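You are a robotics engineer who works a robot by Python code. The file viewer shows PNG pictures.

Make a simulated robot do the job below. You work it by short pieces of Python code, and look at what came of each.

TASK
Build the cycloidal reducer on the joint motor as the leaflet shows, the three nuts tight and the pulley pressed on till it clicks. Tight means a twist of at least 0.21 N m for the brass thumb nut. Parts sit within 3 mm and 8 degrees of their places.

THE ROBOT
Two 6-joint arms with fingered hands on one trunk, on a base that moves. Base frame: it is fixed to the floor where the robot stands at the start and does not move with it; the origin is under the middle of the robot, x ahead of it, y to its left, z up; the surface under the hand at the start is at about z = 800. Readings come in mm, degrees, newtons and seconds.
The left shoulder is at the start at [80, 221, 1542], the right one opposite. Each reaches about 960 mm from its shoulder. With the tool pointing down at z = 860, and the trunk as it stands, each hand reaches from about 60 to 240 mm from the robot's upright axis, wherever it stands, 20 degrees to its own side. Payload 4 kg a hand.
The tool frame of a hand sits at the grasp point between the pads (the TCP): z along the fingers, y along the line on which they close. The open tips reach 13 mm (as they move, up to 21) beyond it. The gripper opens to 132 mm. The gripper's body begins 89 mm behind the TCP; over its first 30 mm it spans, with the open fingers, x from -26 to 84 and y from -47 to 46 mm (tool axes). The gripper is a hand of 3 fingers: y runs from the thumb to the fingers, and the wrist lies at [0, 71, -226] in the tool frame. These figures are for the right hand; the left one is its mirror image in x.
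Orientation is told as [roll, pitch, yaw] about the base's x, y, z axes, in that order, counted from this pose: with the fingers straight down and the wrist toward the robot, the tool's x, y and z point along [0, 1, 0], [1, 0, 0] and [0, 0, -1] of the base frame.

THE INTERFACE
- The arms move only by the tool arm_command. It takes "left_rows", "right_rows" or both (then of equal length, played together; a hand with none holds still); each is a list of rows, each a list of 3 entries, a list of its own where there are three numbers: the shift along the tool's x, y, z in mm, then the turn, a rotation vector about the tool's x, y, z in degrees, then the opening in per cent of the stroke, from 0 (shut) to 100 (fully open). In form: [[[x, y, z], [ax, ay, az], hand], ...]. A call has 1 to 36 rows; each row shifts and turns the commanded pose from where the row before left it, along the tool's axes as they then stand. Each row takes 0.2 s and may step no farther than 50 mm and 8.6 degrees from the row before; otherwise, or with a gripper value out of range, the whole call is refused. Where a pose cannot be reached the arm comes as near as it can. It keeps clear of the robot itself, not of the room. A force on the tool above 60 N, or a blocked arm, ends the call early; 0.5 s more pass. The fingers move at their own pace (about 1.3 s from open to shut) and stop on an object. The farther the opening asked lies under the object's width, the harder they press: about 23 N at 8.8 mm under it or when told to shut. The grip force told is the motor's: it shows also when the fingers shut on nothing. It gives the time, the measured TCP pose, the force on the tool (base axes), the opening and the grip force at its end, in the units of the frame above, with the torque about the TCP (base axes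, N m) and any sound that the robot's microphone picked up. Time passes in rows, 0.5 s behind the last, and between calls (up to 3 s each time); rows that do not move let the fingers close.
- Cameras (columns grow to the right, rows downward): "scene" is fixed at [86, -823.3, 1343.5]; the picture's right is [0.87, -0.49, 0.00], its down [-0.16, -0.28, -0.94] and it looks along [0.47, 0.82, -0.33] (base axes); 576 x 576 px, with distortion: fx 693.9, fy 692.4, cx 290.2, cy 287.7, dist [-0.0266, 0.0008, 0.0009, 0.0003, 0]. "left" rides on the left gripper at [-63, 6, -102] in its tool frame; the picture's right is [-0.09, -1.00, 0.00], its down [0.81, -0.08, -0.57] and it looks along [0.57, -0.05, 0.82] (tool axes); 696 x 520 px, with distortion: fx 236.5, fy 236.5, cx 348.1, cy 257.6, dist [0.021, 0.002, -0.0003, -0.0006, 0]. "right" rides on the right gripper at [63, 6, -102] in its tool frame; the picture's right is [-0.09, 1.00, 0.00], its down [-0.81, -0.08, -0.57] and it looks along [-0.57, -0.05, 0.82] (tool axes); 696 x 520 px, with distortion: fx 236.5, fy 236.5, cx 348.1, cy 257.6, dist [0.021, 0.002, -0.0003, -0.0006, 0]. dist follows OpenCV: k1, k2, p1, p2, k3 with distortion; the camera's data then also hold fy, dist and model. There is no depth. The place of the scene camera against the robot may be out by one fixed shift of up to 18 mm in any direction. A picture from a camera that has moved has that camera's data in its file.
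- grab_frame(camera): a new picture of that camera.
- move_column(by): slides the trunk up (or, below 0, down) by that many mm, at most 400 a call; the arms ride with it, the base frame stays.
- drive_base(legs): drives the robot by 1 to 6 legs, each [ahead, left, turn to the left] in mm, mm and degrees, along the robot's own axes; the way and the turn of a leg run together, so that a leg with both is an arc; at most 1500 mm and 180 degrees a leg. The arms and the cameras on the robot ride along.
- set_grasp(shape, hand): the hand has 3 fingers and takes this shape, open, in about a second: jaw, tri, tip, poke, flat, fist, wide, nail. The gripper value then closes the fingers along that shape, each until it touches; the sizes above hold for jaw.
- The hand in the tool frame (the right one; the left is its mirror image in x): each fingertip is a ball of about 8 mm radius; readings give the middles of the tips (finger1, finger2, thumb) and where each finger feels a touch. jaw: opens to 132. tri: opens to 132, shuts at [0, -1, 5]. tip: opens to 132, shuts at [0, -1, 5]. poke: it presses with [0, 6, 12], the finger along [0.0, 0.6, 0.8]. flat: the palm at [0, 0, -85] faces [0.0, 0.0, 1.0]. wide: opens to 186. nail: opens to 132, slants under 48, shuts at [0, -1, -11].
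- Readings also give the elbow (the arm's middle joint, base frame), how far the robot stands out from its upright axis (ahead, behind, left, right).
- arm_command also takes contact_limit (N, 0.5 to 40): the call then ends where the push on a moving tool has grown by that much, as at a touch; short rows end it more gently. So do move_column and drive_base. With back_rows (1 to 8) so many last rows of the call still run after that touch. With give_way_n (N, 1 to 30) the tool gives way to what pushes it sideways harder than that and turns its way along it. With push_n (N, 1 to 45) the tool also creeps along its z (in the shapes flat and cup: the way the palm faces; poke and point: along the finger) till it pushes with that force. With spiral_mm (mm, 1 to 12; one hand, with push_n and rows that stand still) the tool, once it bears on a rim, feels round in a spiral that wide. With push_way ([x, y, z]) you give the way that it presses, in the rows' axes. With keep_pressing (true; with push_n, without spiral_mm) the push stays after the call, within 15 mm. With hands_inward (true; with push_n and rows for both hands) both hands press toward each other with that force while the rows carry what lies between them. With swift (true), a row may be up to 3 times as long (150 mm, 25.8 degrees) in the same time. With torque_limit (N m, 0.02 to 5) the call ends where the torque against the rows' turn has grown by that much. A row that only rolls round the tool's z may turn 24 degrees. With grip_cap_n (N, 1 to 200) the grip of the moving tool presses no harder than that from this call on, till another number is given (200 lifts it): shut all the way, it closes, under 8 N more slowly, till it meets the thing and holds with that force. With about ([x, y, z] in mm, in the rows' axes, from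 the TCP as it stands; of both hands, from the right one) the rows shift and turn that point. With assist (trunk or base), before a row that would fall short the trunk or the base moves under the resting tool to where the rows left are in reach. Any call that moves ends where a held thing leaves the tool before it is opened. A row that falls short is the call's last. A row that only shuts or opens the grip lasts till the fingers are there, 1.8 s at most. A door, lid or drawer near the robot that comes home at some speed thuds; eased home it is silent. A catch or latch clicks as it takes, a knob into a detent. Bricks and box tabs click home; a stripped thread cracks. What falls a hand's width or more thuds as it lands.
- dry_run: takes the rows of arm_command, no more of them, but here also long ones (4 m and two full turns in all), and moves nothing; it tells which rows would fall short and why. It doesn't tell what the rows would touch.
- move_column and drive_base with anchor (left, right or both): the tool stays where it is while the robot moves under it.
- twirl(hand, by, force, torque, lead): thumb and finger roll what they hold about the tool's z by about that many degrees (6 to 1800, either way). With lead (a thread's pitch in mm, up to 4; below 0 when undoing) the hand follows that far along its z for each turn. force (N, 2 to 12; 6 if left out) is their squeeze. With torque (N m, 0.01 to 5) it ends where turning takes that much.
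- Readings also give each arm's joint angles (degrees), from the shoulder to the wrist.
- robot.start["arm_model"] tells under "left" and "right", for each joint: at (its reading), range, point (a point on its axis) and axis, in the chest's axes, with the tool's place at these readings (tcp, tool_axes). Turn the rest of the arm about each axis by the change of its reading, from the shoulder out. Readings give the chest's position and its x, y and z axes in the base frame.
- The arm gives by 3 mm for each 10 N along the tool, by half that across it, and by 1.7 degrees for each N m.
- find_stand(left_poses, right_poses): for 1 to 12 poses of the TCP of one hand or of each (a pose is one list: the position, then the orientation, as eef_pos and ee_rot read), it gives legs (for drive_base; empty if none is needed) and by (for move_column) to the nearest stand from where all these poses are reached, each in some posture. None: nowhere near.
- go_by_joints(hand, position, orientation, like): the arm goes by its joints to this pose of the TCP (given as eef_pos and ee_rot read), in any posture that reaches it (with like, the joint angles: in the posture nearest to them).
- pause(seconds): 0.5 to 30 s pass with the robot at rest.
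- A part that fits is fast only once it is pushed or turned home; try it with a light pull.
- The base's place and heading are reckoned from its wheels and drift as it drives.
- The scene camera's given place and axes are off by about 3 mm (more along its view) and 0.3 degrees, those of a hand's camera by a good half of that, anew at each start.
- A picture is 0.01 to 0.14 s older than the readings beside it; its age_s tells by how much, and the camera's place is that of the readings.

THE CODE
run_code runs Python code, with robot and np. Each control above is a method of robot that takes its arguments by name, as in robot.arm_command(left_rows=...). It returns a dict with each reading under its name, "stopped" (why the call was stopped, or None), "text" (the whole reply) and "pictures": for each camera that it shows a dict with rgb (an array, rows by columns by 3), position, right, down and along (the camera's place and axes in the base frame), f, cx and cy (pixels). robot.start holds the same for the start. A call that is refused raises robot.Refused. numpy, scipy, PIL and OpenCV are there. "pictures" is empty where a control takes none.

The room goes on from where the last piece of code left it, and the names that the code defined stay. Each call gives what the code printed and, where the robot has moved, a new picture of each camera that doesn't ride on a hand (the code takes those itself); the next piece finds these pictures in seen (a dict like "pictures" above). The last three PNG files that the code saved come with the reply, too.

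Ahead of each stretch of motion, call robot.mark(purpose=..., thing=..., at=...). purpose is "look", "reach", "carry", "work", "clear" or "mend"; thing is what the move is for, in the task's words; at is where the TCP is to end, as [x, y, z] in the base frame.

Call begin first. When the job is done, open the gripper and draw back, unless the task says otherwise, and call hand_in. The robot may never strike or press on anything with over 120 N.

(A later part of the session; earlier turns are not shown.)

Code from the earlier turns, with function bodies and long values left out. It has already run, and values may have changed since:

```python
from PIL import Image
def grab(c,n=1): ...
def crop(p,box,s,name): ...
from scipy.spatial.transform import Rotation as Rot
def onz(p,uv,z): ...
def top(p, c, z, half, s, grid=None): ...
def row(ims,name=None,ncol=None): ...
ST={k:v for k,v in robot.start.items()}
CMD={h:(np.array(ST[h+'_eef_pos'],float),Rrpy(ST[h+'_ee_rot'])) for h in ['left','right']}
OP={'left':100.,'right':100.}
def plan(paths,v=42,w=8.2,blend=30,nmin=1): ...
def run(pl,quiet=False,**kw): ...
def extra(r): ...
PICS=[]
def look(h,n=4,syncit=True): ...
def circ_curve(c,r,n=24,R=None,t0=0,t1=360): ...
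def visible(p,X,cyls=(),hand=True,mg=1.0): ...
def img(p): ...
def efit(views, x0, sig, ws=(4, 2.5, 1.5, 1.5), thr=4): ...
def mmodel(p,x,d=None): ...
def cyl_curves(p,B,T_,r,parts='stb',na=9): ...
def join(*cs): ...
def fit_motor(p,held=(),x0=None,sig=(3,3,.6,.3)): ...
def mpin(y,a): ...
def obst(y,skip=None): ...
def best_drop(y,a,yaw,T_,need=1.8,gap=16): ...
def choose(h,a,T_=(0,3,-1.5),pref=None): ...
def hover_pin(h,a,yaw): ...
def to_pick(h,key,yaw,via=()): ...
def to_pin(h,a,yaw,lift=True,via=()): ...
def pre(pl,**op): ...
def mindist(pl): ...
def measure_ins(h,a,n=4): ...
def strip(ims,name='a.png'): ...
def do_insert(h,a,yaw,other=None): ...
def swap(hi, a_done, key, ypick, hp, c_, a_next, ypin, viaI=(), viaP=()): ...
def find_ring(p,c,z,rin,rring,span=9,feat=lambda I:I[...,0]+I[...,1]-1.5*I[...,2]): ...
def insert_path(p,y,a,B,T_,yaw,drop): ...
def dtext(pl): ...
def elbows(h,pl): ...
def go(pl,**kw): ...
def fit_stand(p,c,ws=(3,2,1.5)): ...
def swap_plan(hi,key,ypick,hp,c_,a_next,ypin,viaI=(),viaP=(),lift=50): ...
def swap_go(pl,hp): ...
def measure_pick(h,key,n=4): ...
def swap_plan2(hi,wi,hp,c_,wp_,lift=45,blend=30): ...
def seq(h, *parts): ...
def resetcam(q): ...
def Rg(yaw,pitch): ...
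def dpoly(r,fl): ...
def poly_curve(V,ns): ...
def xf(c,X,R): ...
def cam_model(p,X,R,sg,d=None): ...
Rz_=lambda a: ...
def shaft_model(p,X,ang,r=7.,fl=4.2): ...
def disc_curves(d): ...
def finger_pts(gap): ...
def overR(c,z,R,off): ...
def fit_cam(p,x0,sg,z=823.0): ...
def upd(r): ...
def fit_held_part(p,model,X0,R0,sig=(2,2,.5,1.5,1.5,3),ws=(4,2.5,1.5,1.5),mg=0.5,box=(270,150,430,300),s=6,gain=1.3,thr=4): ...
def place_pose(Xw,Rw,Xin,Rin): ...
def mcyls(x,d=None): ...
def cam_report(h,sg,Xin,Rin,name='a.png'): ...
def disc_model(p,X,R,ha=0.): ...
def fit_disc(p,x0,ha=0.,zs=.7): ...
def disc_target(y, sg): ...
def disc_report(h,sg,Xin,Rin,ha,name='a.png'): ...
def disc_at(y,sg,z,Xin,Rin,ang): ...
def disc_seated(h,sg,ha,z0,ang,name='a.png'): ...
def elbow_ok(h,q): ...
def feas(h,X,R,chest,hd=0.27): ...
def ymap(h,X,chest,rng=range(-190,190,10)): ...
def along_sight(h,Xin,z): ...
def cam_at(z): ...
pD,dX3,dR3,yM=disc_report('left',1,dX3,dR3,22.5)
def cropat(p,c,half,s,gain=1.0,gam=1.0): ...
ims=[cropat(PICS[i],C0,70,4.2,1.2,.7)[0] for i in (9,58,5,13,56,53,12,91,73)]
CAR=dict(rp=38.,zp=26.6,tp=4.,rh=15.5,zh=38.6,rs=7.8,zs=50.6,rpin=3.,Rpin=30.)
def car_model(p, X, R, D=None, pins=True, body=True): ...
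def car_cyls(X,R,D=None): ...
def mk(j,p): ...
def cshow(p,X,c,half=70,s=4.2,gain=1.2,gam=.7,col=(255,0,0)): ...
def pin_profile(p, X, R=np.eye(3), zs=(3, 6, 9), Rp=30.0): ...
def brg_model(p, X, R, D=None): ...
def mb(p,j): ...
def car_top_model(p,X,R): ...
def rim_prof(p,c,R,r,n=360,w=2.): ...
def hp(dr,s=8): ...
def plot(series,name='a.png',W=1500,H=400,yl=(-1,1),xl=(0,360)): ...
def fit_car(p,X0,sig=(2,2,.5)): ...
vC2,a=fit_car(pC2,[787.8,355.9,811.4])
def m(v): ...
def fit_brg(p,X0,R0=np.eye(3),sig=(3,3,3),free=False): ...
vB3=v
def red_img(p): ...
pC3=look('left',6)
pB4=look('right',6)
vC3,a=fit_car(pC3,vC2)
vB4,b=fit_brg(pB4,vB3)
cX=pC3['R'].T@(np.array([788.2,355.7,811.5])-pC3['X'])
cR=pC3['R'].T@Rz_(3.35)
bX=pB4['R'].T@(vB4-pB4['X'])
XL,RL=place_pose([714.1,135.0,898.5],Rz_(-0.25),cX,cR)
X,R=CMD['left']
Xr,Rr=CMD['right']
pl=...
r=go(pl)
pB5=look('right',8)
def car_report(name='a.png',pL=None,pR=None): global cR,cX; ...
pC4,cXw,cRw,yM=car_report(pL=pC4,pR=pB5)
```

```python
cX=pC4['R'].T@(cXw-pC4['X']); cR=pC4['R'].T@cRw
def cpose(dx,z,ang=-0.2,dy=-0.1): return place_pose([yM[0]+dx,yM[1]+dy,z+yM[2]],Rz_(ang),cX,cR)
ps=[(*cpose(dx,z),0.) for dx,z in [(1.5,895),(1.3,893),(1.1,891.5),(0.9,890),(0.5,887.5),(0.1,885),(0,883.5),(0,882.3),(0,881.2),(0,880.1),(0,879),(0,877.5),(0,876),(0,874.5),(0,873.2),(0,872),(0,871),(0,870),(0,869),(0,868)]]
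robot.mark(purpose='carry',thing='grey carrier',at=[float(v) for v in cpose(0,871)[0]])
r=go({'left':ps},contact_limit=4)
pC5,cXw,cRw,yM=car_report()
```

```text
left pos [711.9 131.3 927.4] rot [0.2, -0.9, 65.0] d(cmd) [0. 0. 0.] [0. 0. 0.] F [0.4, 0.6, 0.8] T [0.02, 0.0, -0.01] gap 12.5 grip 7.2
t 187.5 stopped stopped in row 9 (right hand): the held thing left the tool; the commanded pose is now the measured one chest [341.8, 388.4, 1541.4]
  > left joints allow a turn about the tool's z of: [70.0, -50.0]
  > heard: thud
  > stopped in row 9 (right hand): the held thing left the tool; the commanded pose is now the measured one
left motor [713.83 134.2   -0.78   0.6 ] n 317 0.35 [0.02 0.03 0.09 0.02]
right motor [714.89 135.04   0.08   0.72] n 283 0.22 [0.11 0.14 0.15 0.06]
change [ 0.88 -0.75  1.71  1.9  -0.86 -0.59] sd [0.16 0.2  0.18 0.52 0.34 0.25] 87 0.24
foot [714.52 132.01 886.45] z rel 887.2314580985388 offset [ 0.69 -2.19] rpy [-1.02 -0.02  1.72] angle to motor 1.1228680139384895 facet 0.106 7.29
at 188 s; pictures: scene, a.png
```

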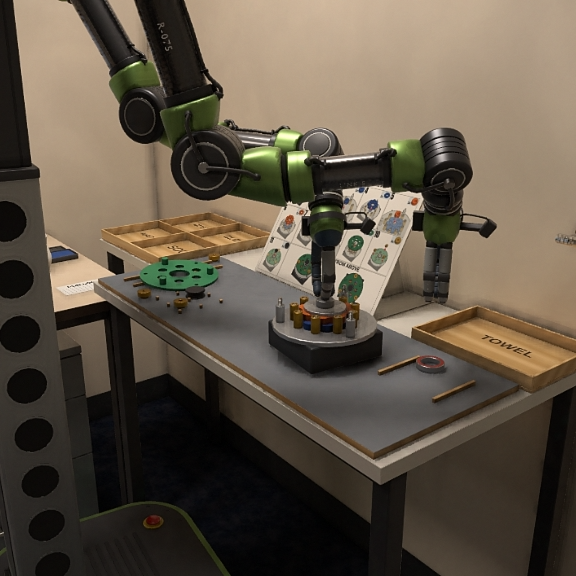

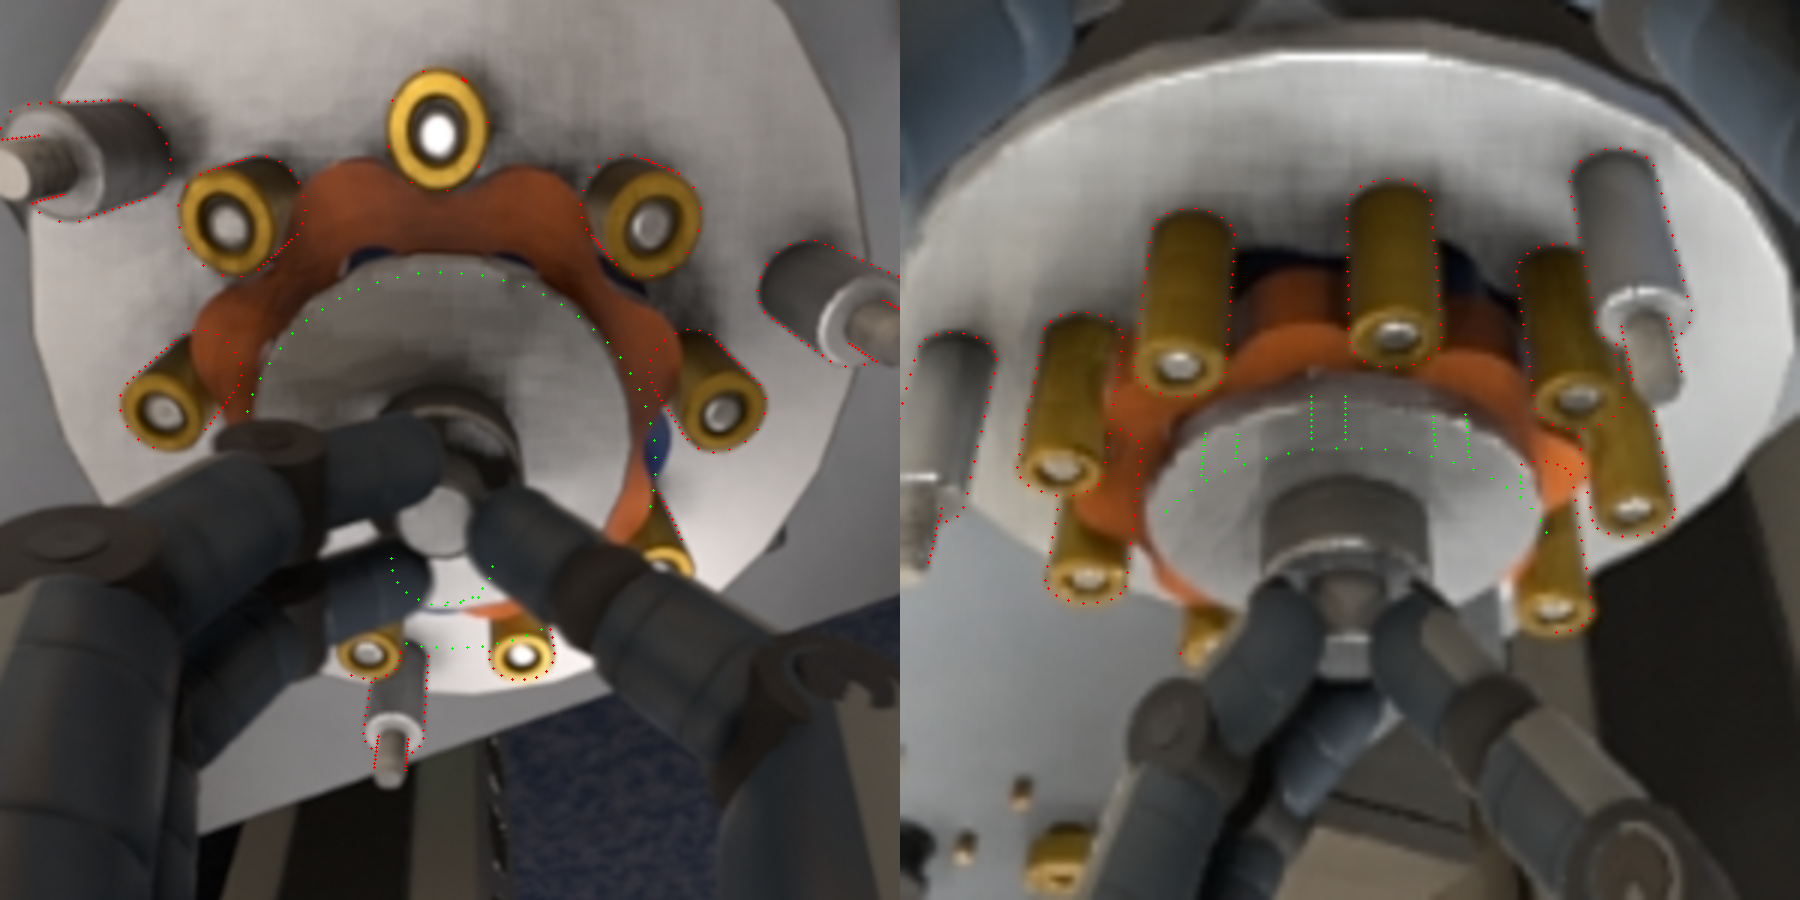

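```python
print(r['text'])
pC5=look('left',6); pB6=look('right',8)
strip([Image.fromarray(p['rgb']).crop((140,0,560,440)).resize((924,968),Image.BICUBIC) for p in (pC5,pB6)])
S=grab('scene',6) if False else seen['scene']
crop(S,(250,260,520,420),5,'b.png')
```

```text
time_s: 187.5
left_eef_pos: [711.9, 131.3, 927.4]
left_ee_rot: [0.2, -0.9, 65.0]
left_ft_force: [0.4, 0.6, 0.8]
left_wrist_torque: [0.02, 0.0, -0.01]
left_finger_gap: 12.5
left_gripper_force: 7.2
left_shape: tip
left_fingertips: [[-11.8, 10.8, 4.6], [11.8, 11.1, 3.5], [0.0, -11.7, 2.2]]
left_touch: [[-7.0, 6.7, 4.8], [4.4, 7.1, 3.0], [-1.5, -4.9, 3.7]]
left_joint angles: [-52.7, 24.1, 0.0, 62.6, 36.5, -70.4, 109.8]
left_elbow: [532.1, 462.8, 1215.2]
right_eef_pos: [838.5, -12.9, 949.0]
right_ee_rot: [0.0, -1.0, -134.7]
right_ft_force: [0.3, -0.9, 0.4]
right_wrist_torque: [-0.02, -0.02, 0.03]
right_finger_gap: 16.5
right_gripper_force: 0.1
right_shape: tip
right_fingertips: [[12.2, 16.0, 5.9], [-12.1, 16.9, 5.2], [-0.1, -14.9, 3.7]]
right_joint angles: [32.2, 8.1, 0.0, 88.7, 37.9, -87.1, 104.2]
right_elbow: [497.9, 121.6, 1173.5]
left joints allow a turn about the tool's z of: [70.0, -50.0]
trunk travel left (down, up): [-793.0, 47.0]
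robot x, y, heading: [335.0, 391.3, 0.3]
stands out: [564.0, 290.0, 319.0, 520.0]
chest position: [341.8, 388.4, 1541.4]
chest axes: [[1.0, 0.0059, -0.002], [-0.0059, 1.0, 0.0016], [0.002, -0.0015, 1.0]]
heard: thud
stopped in row 9 (right hand): the held thing left the tool; the commanded pose is now the measured one
at 188 s; pictures: a.png, b.png
```

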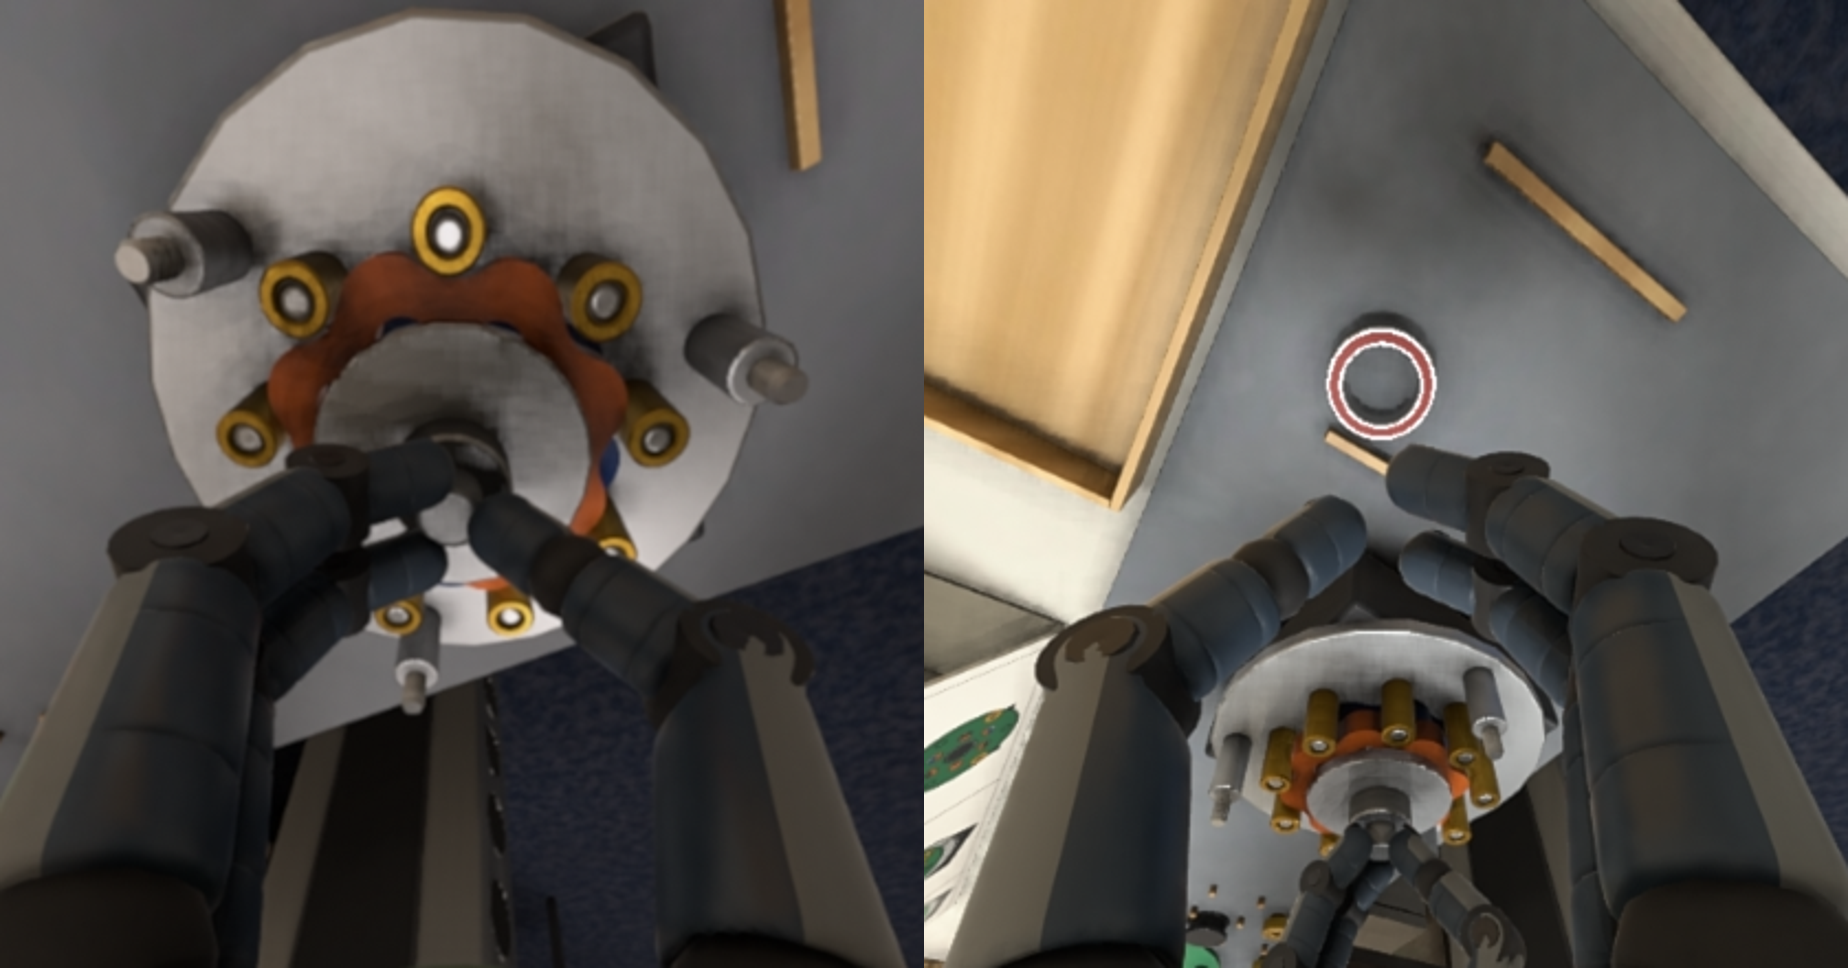

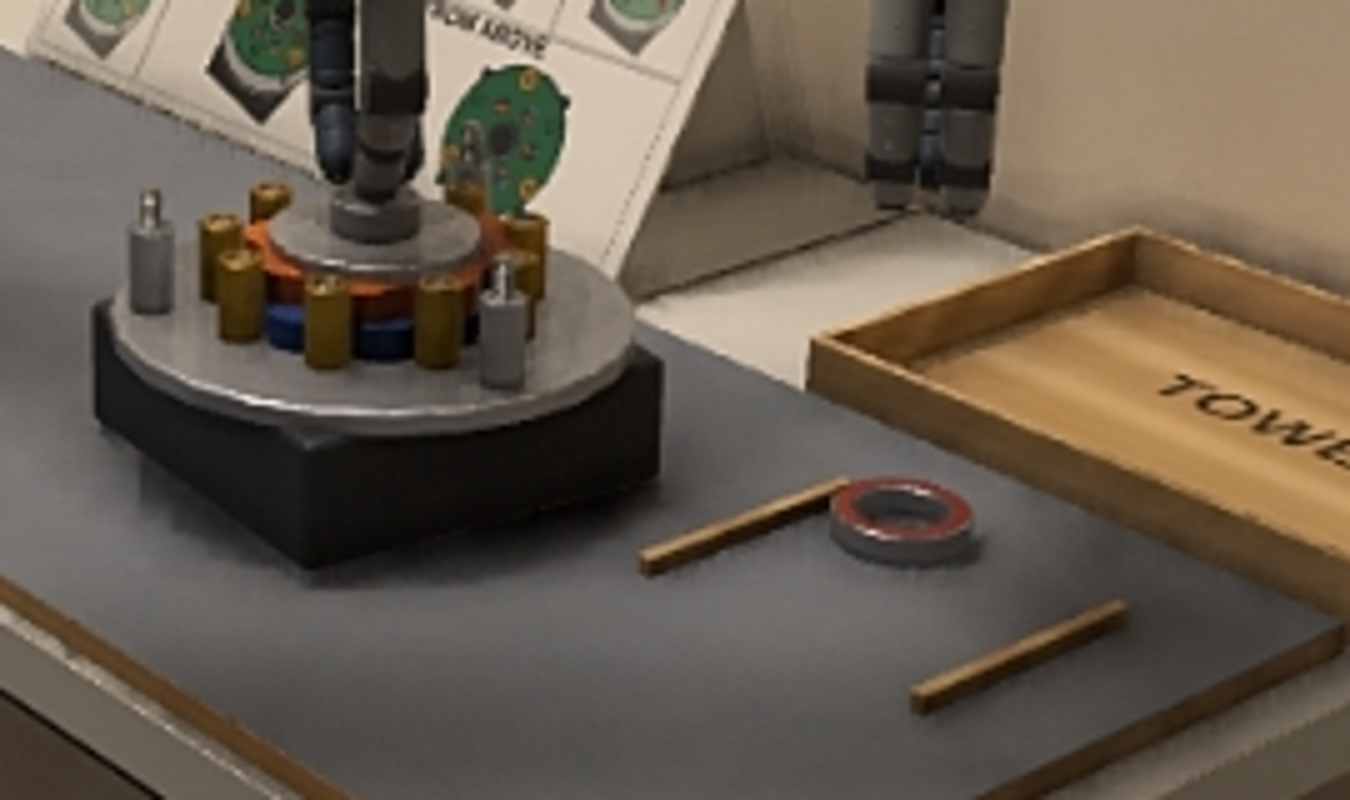

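```python
print('at pick'); fit_brg(pB4,vB4,free=True)
print('after lift'); vv,a=fit_brg(pB5,pB5['X']+pB5['R']@bX,free=True)
print(pB4['tips'],pB5['tips'],pC3['tips'],pC4['tips'])
print('on board'); c0=onz(pB6,np.array([[140+(1381-924)/2.2,383/2.2]]),823.3); print(c0)
vB6,b=fit_brg(pB6,np.ravel(c0),sig=(4,4,.5),free=True)
# carrier seat
yL,iL=fit_motor(pC5,[(714,135,892,899,37)],sig=(3,3,.8,.3)); yR,iR=fit_motor(pB6,[(714,135,892,899,37),(714,135,899,1000,30)],sig=(3,3,.8,.3))
def pose(v,y): return np.array([y[0]+v[0],y[1]+v[1],y[2]+v[2]]),Rot.from_rotvec(np.radians([v[3],v[4],0])).as_matrix()
def mL(v): X,R=pose(v,yL); return circ_curve(X+R[:,2]*(CAR['zp']-.3),CAR['rp'],72,R)
def mR(v):
    X,R=pose(v,yR); z=R[:,2]; return join(cyl_curves(pB6,X+z*(CAR['zp']-CAR['tp']),X+z*CAR['zp'],CAR['rp'],'t',30),cyl_curves(pB6,X+z*CAR['zp'],X+z*CAR['zh'],CAR['rh'],'sb',12))
v,inf=efit([(pC5,mL,lambda v,Q:visible(pC5,Q,mg=2)),(pB6,mR,lambda v,Q:visible(pB6,Q,[(714,135,912,1000,25)]))],[0,0,872,0,0],[2,2,4,2,2],ws=(5,3,2,1.5),thr=3)
print('carrier seat',v,inf['sd'],inf['n'],inf['med'],'plate top',v[2]+CAR['zp'])
row([a,b,cshow(pC5,mL(v)[0][inf['D'][0][0]],[714,135,900],90,5,1.1,.9),cshow(pB6,mR(v)[0][inf['D'][1][0]],[714,135,900],60,7.5,1.1,.9)],'a.png',2)
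```

```text
at pick
bearing [836.76 -57.72 823.38   0.11  -0.34] 95 0.12 in tool [-0.87  0.85  3.17]
after lift
bearing [836.57 -12.63 945.     0.45  -0.29] 95 0.12 in tool [-0.88  0.92  3.44]
[[ 11.9  27.8   4.7]
 [-12.   29.3   5.1]
 [  0.1 -27.6   4.1]] [[ 11.9  27.8   4.7]
 [-12.   29.3   5.1]
 [  0.1 -27.6   4.1]] [[-12.6  19.9   5. ]
 [ 11.6  19.2   4.7]
 [ -0.4 -21.1   3.2]] [[-11.8  19.4   5.2]
 [ 12.5  20.6   4.8]
 [ -0.4 -21.1   3.2]]
on board
[835.98 -14.26 823.3 ]
bearing [835.38 -13.   823.54   0.13  -0.01] 96 0.12 in tool [ -1.82  -0.31 125.14]
left motor [713.88 134.19  -0.82   0.59] n 328 0.28 [0.02 0.03 0.09 0.02]
right motor [714.93 135.02   0.12   0.69] n 283 0.21 [0.11 0.14 0.14 0.06]
carrier seat [ -0.14   0.18 871.91   0.49   2.12] [0.22 0.2  0.15 0.45 0.43] 68 0.3 plate top 899.4151588583271
at 188 s; pictures: a.png
```

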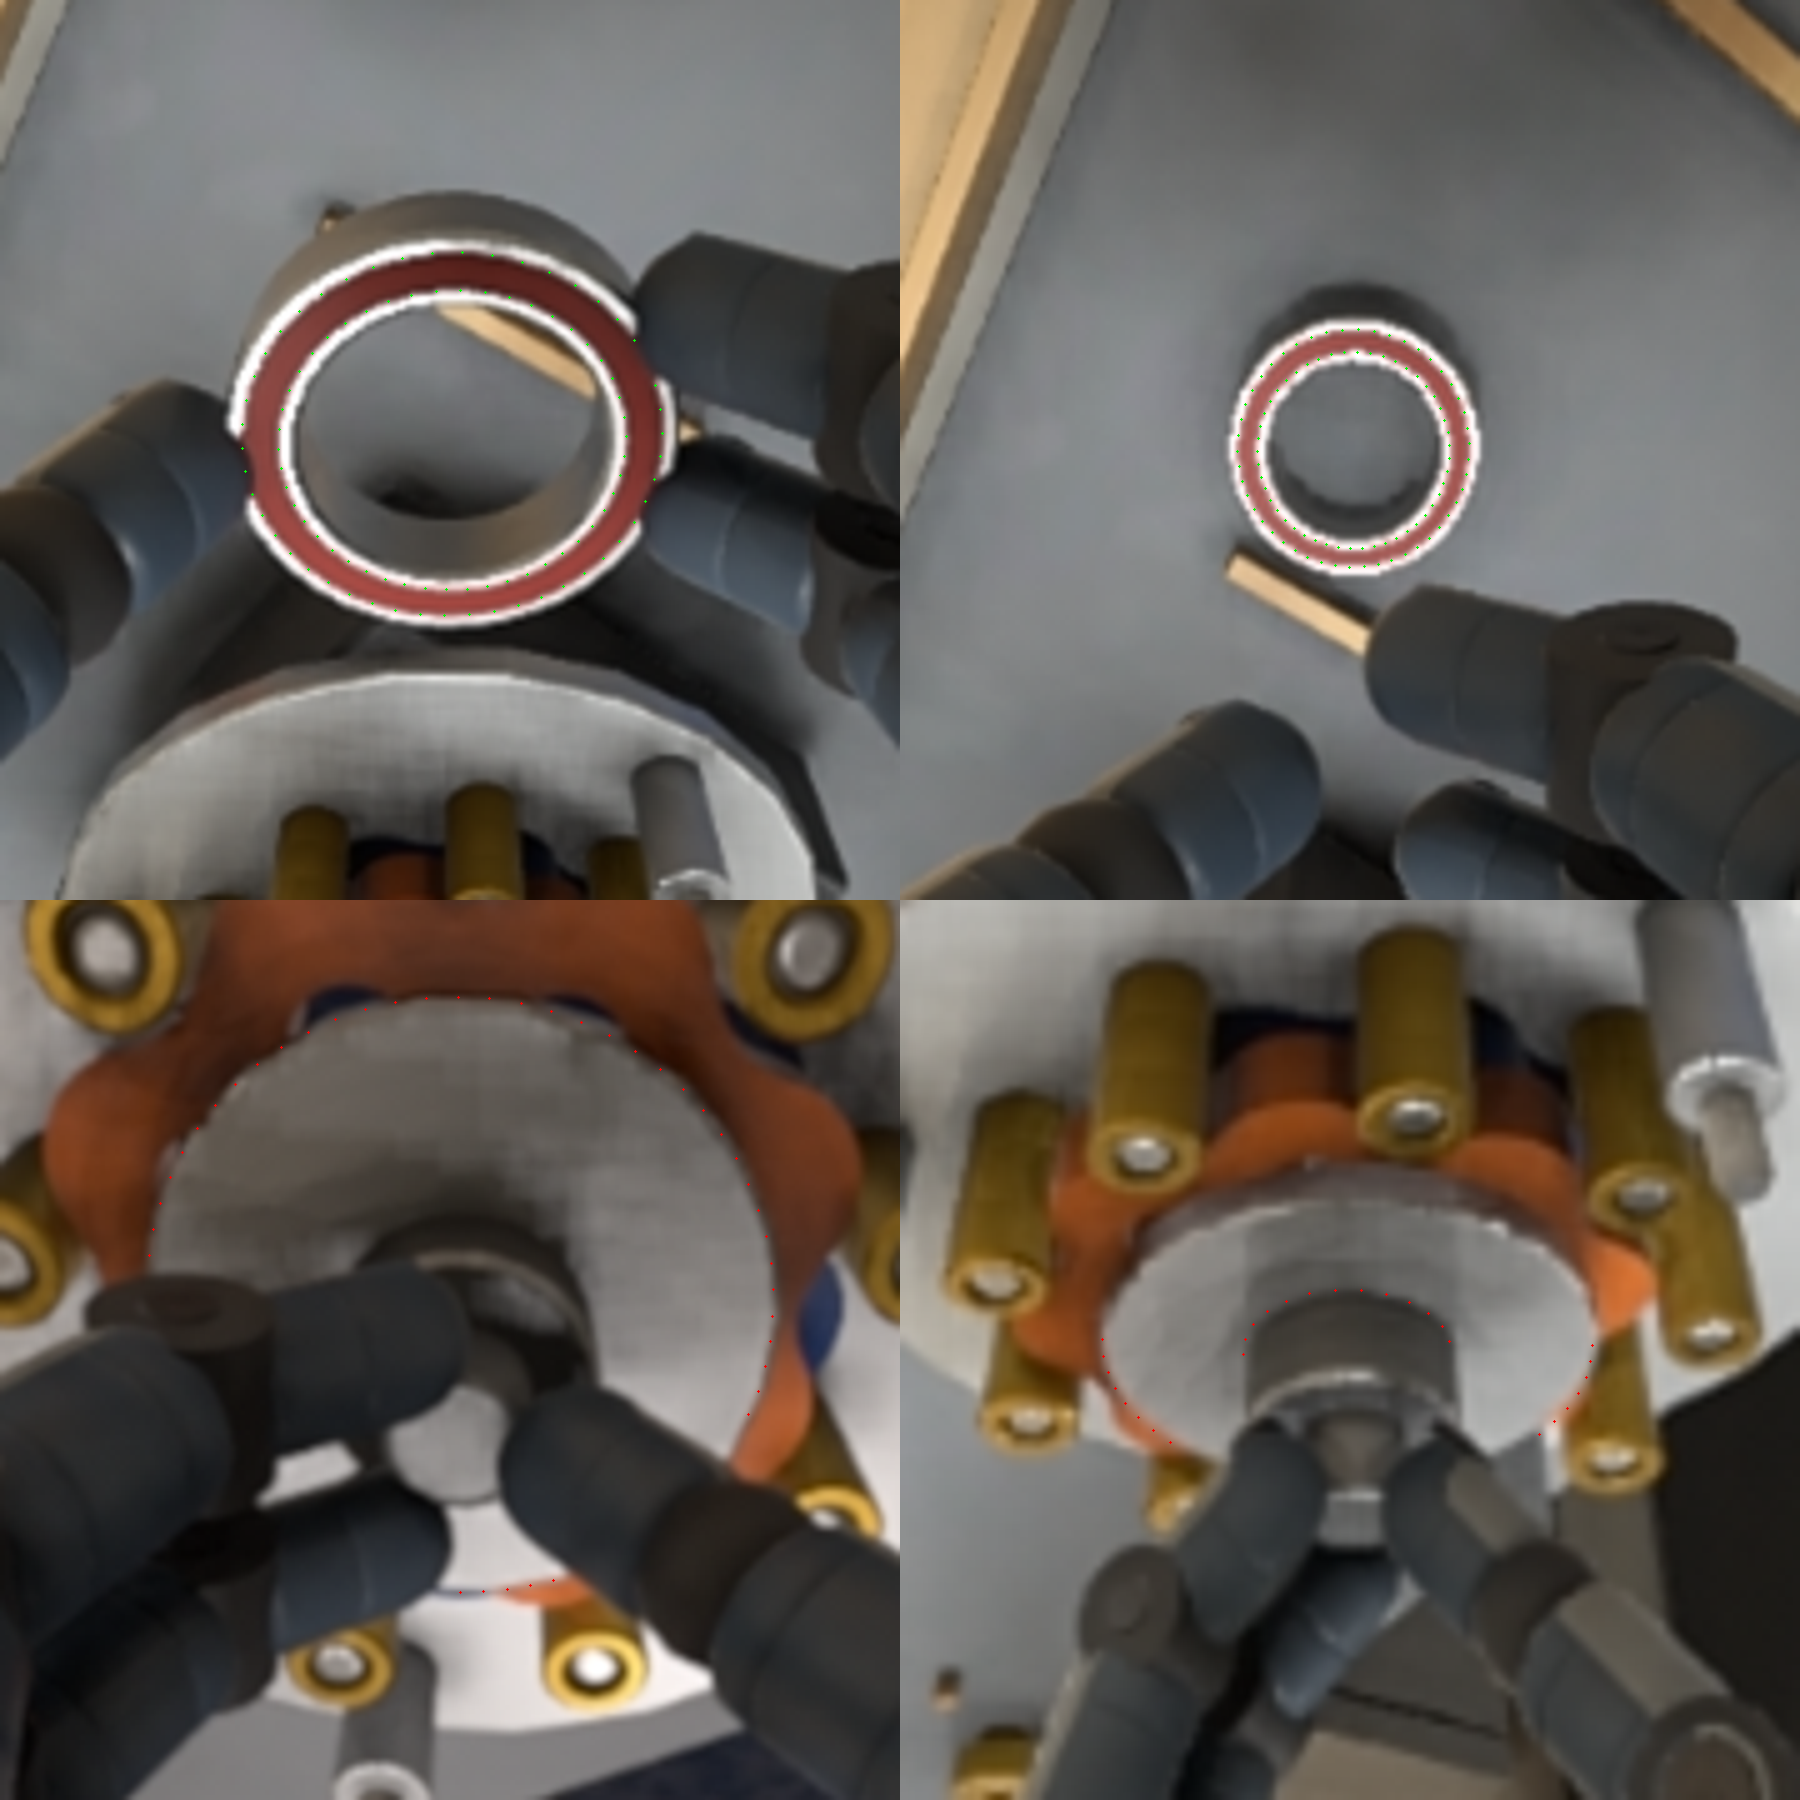

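```python
for i in (0,1,2,3,4,5,6,7,8): 
    p=PICS[i]; print(i,p['h'],p['t'],np.round(p['tips'],1).tolist())
print({k:robot.start[k] for k in robot.start if k not in('pictures','text','arm_model')})
print(robot.start['arm_model'].keys(), robot.start['arm_model']['left'].keys() if isinstance(robot.start['arm_model']['left'],dict) else '')
ims=[Image.fromarray(robot.start['pictures']['right']['rgb']),Image.fromarray(PICS[1]['rgb']),Image.fromarray(robot.start['pictures']['left']['rgb']),Image.fromarray(PICS[0]['rgb'])]
row([i.resize((904,676),Image.BICUBIC) for i in ims],'a.png',2)
a,_=cropat(pB5,[714,135,945],55,8,1.3,.7); b,_=cropat(pB6,[714,135,930],55,8,1.3,.7); strip([a,b],'b.png')
```

```text
Traceback (most recent call last):
  File "code109", line 2, in <module>
    p=PICS[i]; print(i,p['h'],p['t'],np.round(p['tips'],1).tolist())
                                              ~^^^^^^^^
KeyError: 'tips'
at 188 s; pictures: none, as the robot has not moved
```

```python
for i in range(12): 
    p=PICS[i]; print(i,p['h'],p['t'],np.round(p['tips'],1).tolist() if 'tips' in p else None)
print({k:robot.start[k] for k in robot.start if ('finger' in k or 'shape' in k)})
print(robot.start['arm_model'].keys(), robot.start['arm_model']['left'].keys() if isinstance(robot.start['arm_model']['left'],dict) else '')
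print(list(robot.start['pictures']))
ims=[Image.fromarray(robot.start['pictures']['right']['rgb']),Image.fromarray(PICS[1]['rgb']),Image.fromarray(robot.start['pictures']['left']['rgb']),Image.fromarray(PICS[0]['rgb'])]
row([i.resize((904,676),Image.BICUBIC) for i in ims],'a.png',2)
a,_=cropat(pB5,[714,135,945],55,8,1.3,.7); b,_=cropat(pB6,[714,135,930],55,8,1.3,.7); strip([a,b],'b.png')
```

```text
0 left 11.4 None
1 right 11.4 None
2 left 11.4 None
3 left 11.4 [[-12.4, 19.1, 4.8], [12.5, 19.1, 5.9], [0.4, -20.5, 3.9]]
4 right 11.4 [[12.0, 19.6, 5.5], [-11.9, 19.7, 4.9], [-0.7, -19.0, 3.9]]
5 left 12.7 [[-12.2, 19.8, 5.2], [12.2, 20.0, 5.1], [0.2, -20.5, 3.9]]
6 right 12.7 [[12.0, 19.6, 5.5], [-11.9, 19.7, 4.9], [0.3, -21.1, 4.0]]
7 left 12.7 [[-12.2, 19.8, 5.2], [12.2, 20.0, 5.1], [0.2, -20.5, 3.9]]
8 right 12.7 [[12.0, 19.6, 5.5], [-11.9, 19.7, 4.9], [0.3, -21.1, 4.0]]
9 left 15.4 [[-12.4, 9.9, 5.2], [11.6, 11.8, 5.4], [-0.1, -9.6, 4.4]]
10 right 15.4 [[12.2, 10.4, 4.6], [-12.2, 11.0, 5.5], [0.1, -11.9, 3.0]]
11 left 18.2 [[-12.4, 9.9, 5.2], [11.6, 11.8, 5.4], [-0.1, -9.6, 4.4]]
{'left_finger_gap': 132.0, 'left_shape': 'jaw', 'left_fingertips': [[-11.3, 74.2, 5.2], [11.4, 73.6, 5.0], [-0.1, -75.2, 3.5]], 'right_finger_gap': 132.0, 'right_shape': 'jaw', 'right_fingertips': [[12.5, 74.1, 5.2], [-11.7, 73.8, 5.4], [-0.1, -75.2, 4.2]]}
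dict_keys(['left', 'right']) dict_keys(['at', 'range', 'point', 'axis', 'slides', 'tcp', 'tool_axes'])
['scene', 'right', 'left']
at 188 s; pictures: a.png, b.png
```

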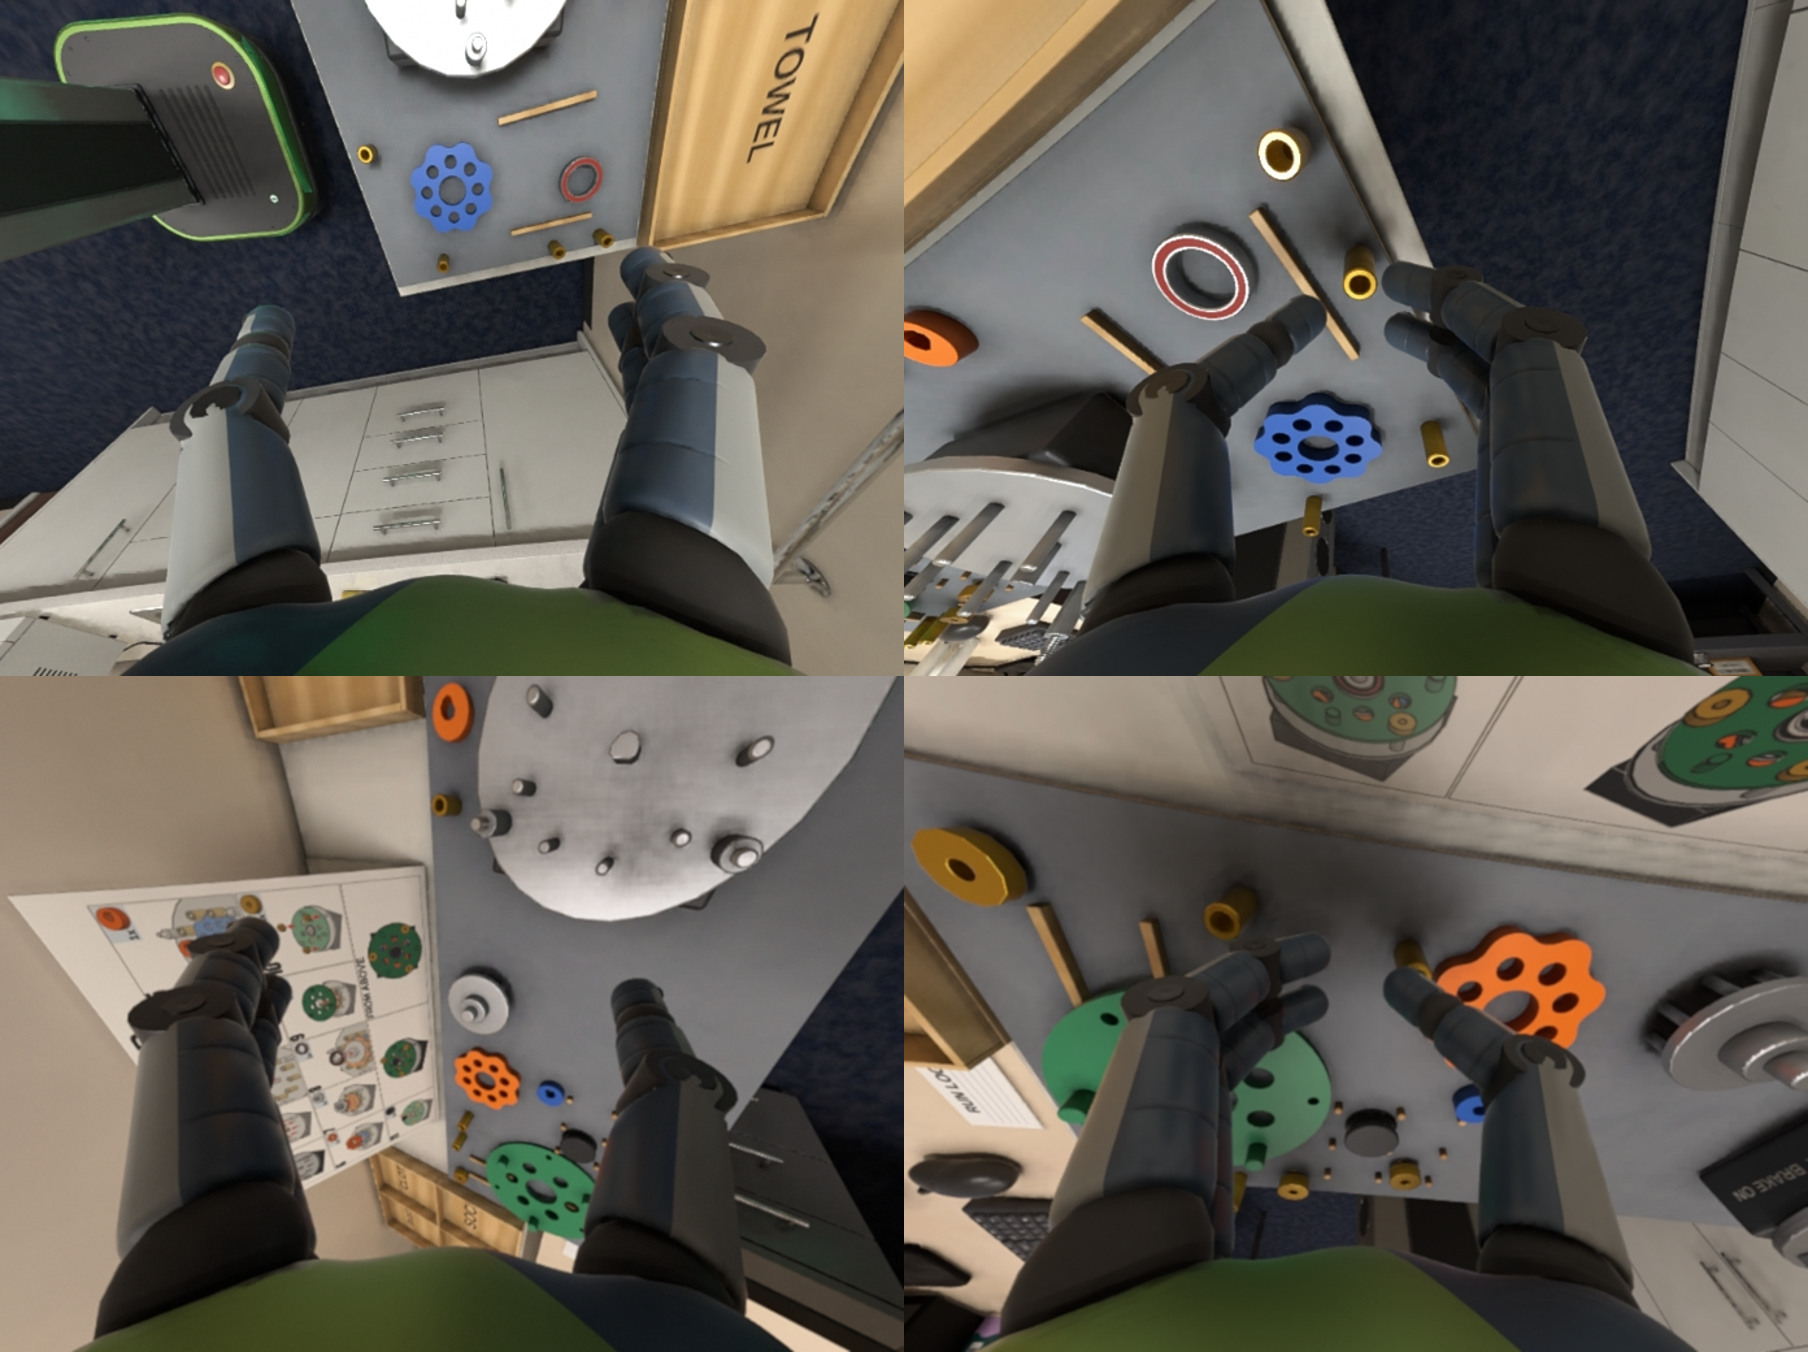

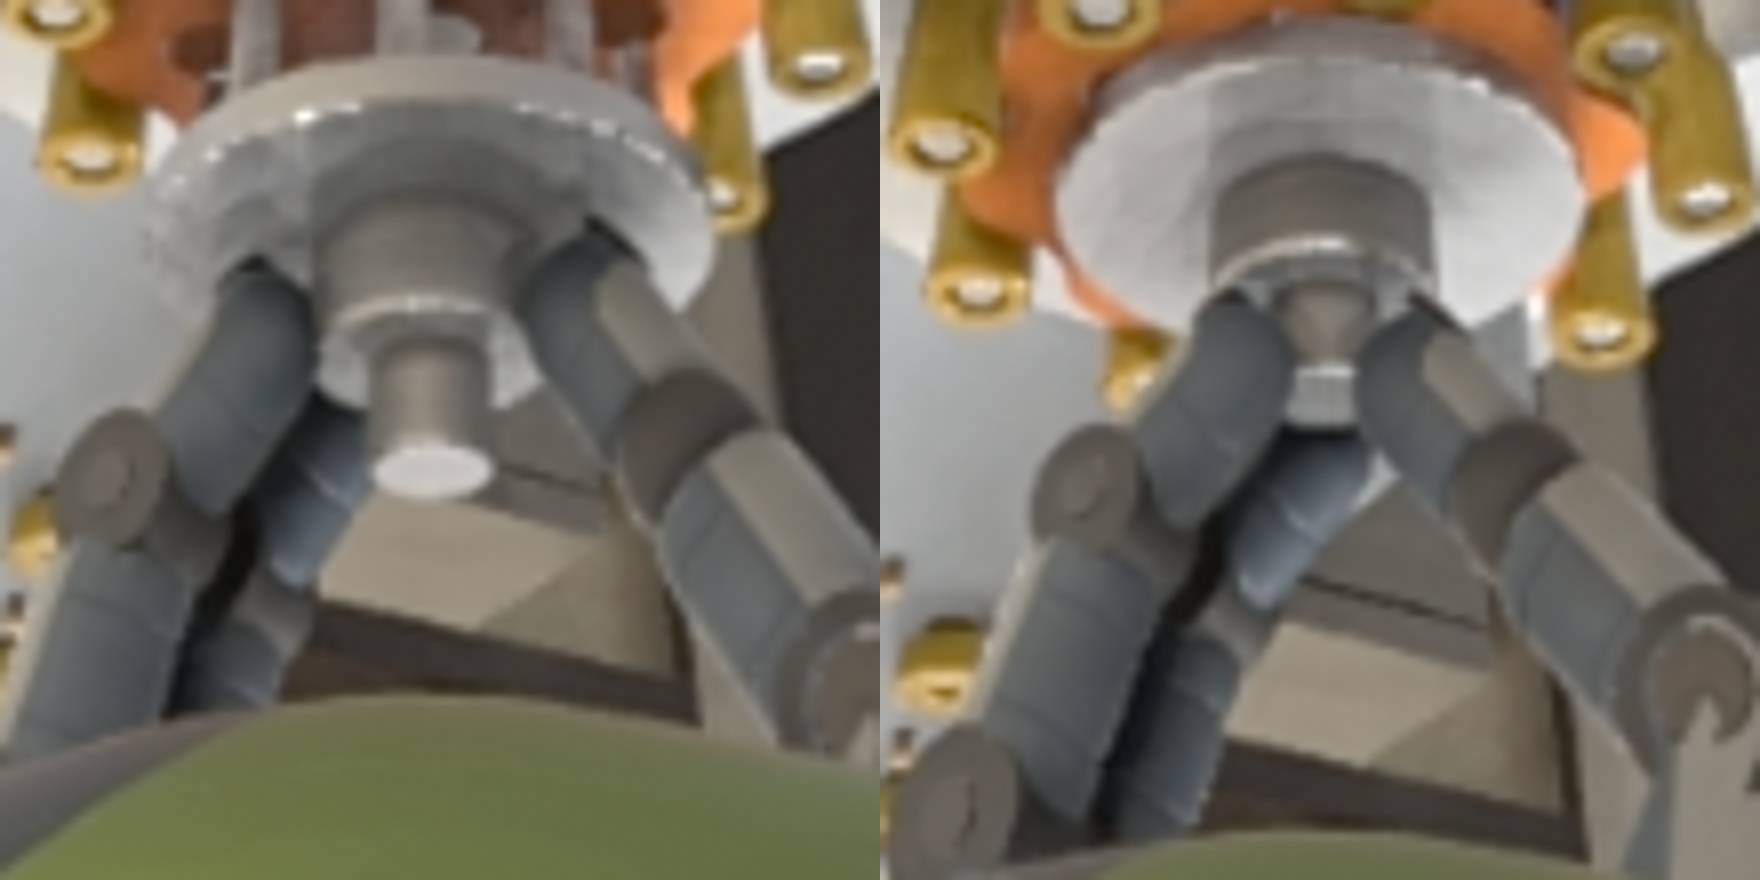

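```python
for i in range(76,92):
    p=PICS[i]; s=''
    if p['h']=='left' and 'tips' in p and p['tips'][0][1]>45 and p['tips'][0][1]<54.5:
        import io,contextlib
        with contextlib.redirect_stdout(io.StringIO()): X2,R2,_=fit_held_part(p,lambda p,X,R:disc_model(p,X,R,22.5),dX3,dR3,sig=(2,2,2,2,2,2),ws=(6,4,2,1.5))
        s=(np.round(X2,2),np.round(np.degrees(Rot.from_matrix(dR3.T@R2).as_rotvec()),2))
    print(i,p['h'],p['t'],np.round(p['X'],1),np.round(p['tips'][:,1:],1).tolist(),s)
top(pB6,[820,-20],817.4,100,6,20).save('a.png')
```

```text
76 right 146.2 [857.3 110.7 852.3] [[26.9, 4.6], [27.2, 4.5], [-28.5, 3.6]] 
77 left 146.2 [761.5 483.6 846.3] [[59.9, 5.4], [58.6, 5.5], [-61.1, 3.2]] 
78 right 150.7 [856.6 111.3 827.5] [[21.4, 5.3], [19.7, 4.6], [-21.3, 4.1]] 
79 right 155.1 [716.6 136.8 913.1] [[19.2, 5.3], [19.7, 4.6], [-20.1, 4.4]] 
80 right 157.7 [719.5 134.1 904.6] [[19.2, 5.3], [20.6, 4.2], [-20.1, 4.4]] 
81 right 159.9 [720.4 134.3 897.1] [[19.2, 5.3], [19.6, 4.8], [-20.1, 4.4]] 
82 left 159.9 [762.4 485.2 846.9] [[59.9, 5.4], [58.6, 5.5], [-61.1, 3.2]] 
83 right 163.2 [837.6 -57.6 848.1] [[35.2, 5.1], [34.8, 5.5], [-36.2, 3.8]] 
84 left 163.2 [762.9 482.8 830. ] [[58.1, 5.0], [57.9, 4.8], [-59.3, 3.4]] 
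85 left 166.5 [763.3 481.3 825.4] [[52.1, 4.4], [49.9, 5.6], [-51.0, 4.4]] (array([ 2.21, -1.34,  2.56]), array([-0.72, -0.33, -0.06]))
86 left 170.3 [721.6 136.1 917.2] [[52.1, 4.4], [49.9, 5.6], [-51.0, 4.4]] (array([ 2.39, -1.28,  2.81]), array([-0.9, -0.5, -0. ]))
87 left 172.1 [721.  135.7 913.3] [[52.1, 4.4], [49.9, 5.6], [-52.2, 3.5]] (array([ 2.28, -1.83,  3.03]), array([-0.04, -0.07, -0.02]))
88 left 173.2 [717.6 135.2 914.7] [[52.1, 4.4], [49.9, 5.6], [-52.2, 3.5]] (array([ 2.31, -1.84,  3.07]), array([-0.01, -0.02, -0.05]))
89 left 173.2 [717.6 135.2 914.7] [[52.1, 4.4], [49.9, 5.6], [-52.2, 3.5]] (array([ 2.31, -1.84,  3.08]), array([-0.01, -0.01, -0.05]))
90 left 174.2 [720.5 135.9 915.1] [[52.1, 4.4], [49.9, 5.6], [-52.2, 3.5]] (array([ 2.33, -1.86,  3.09]), array([-0.01,  0.04,  0.  ]))
91 left 175.2 [720.8 135.5 915.2] [[55.4, 5.4], [57.2, 5.4], [-58.7, 4.3]]
at 188 s; pictures: a.png
```

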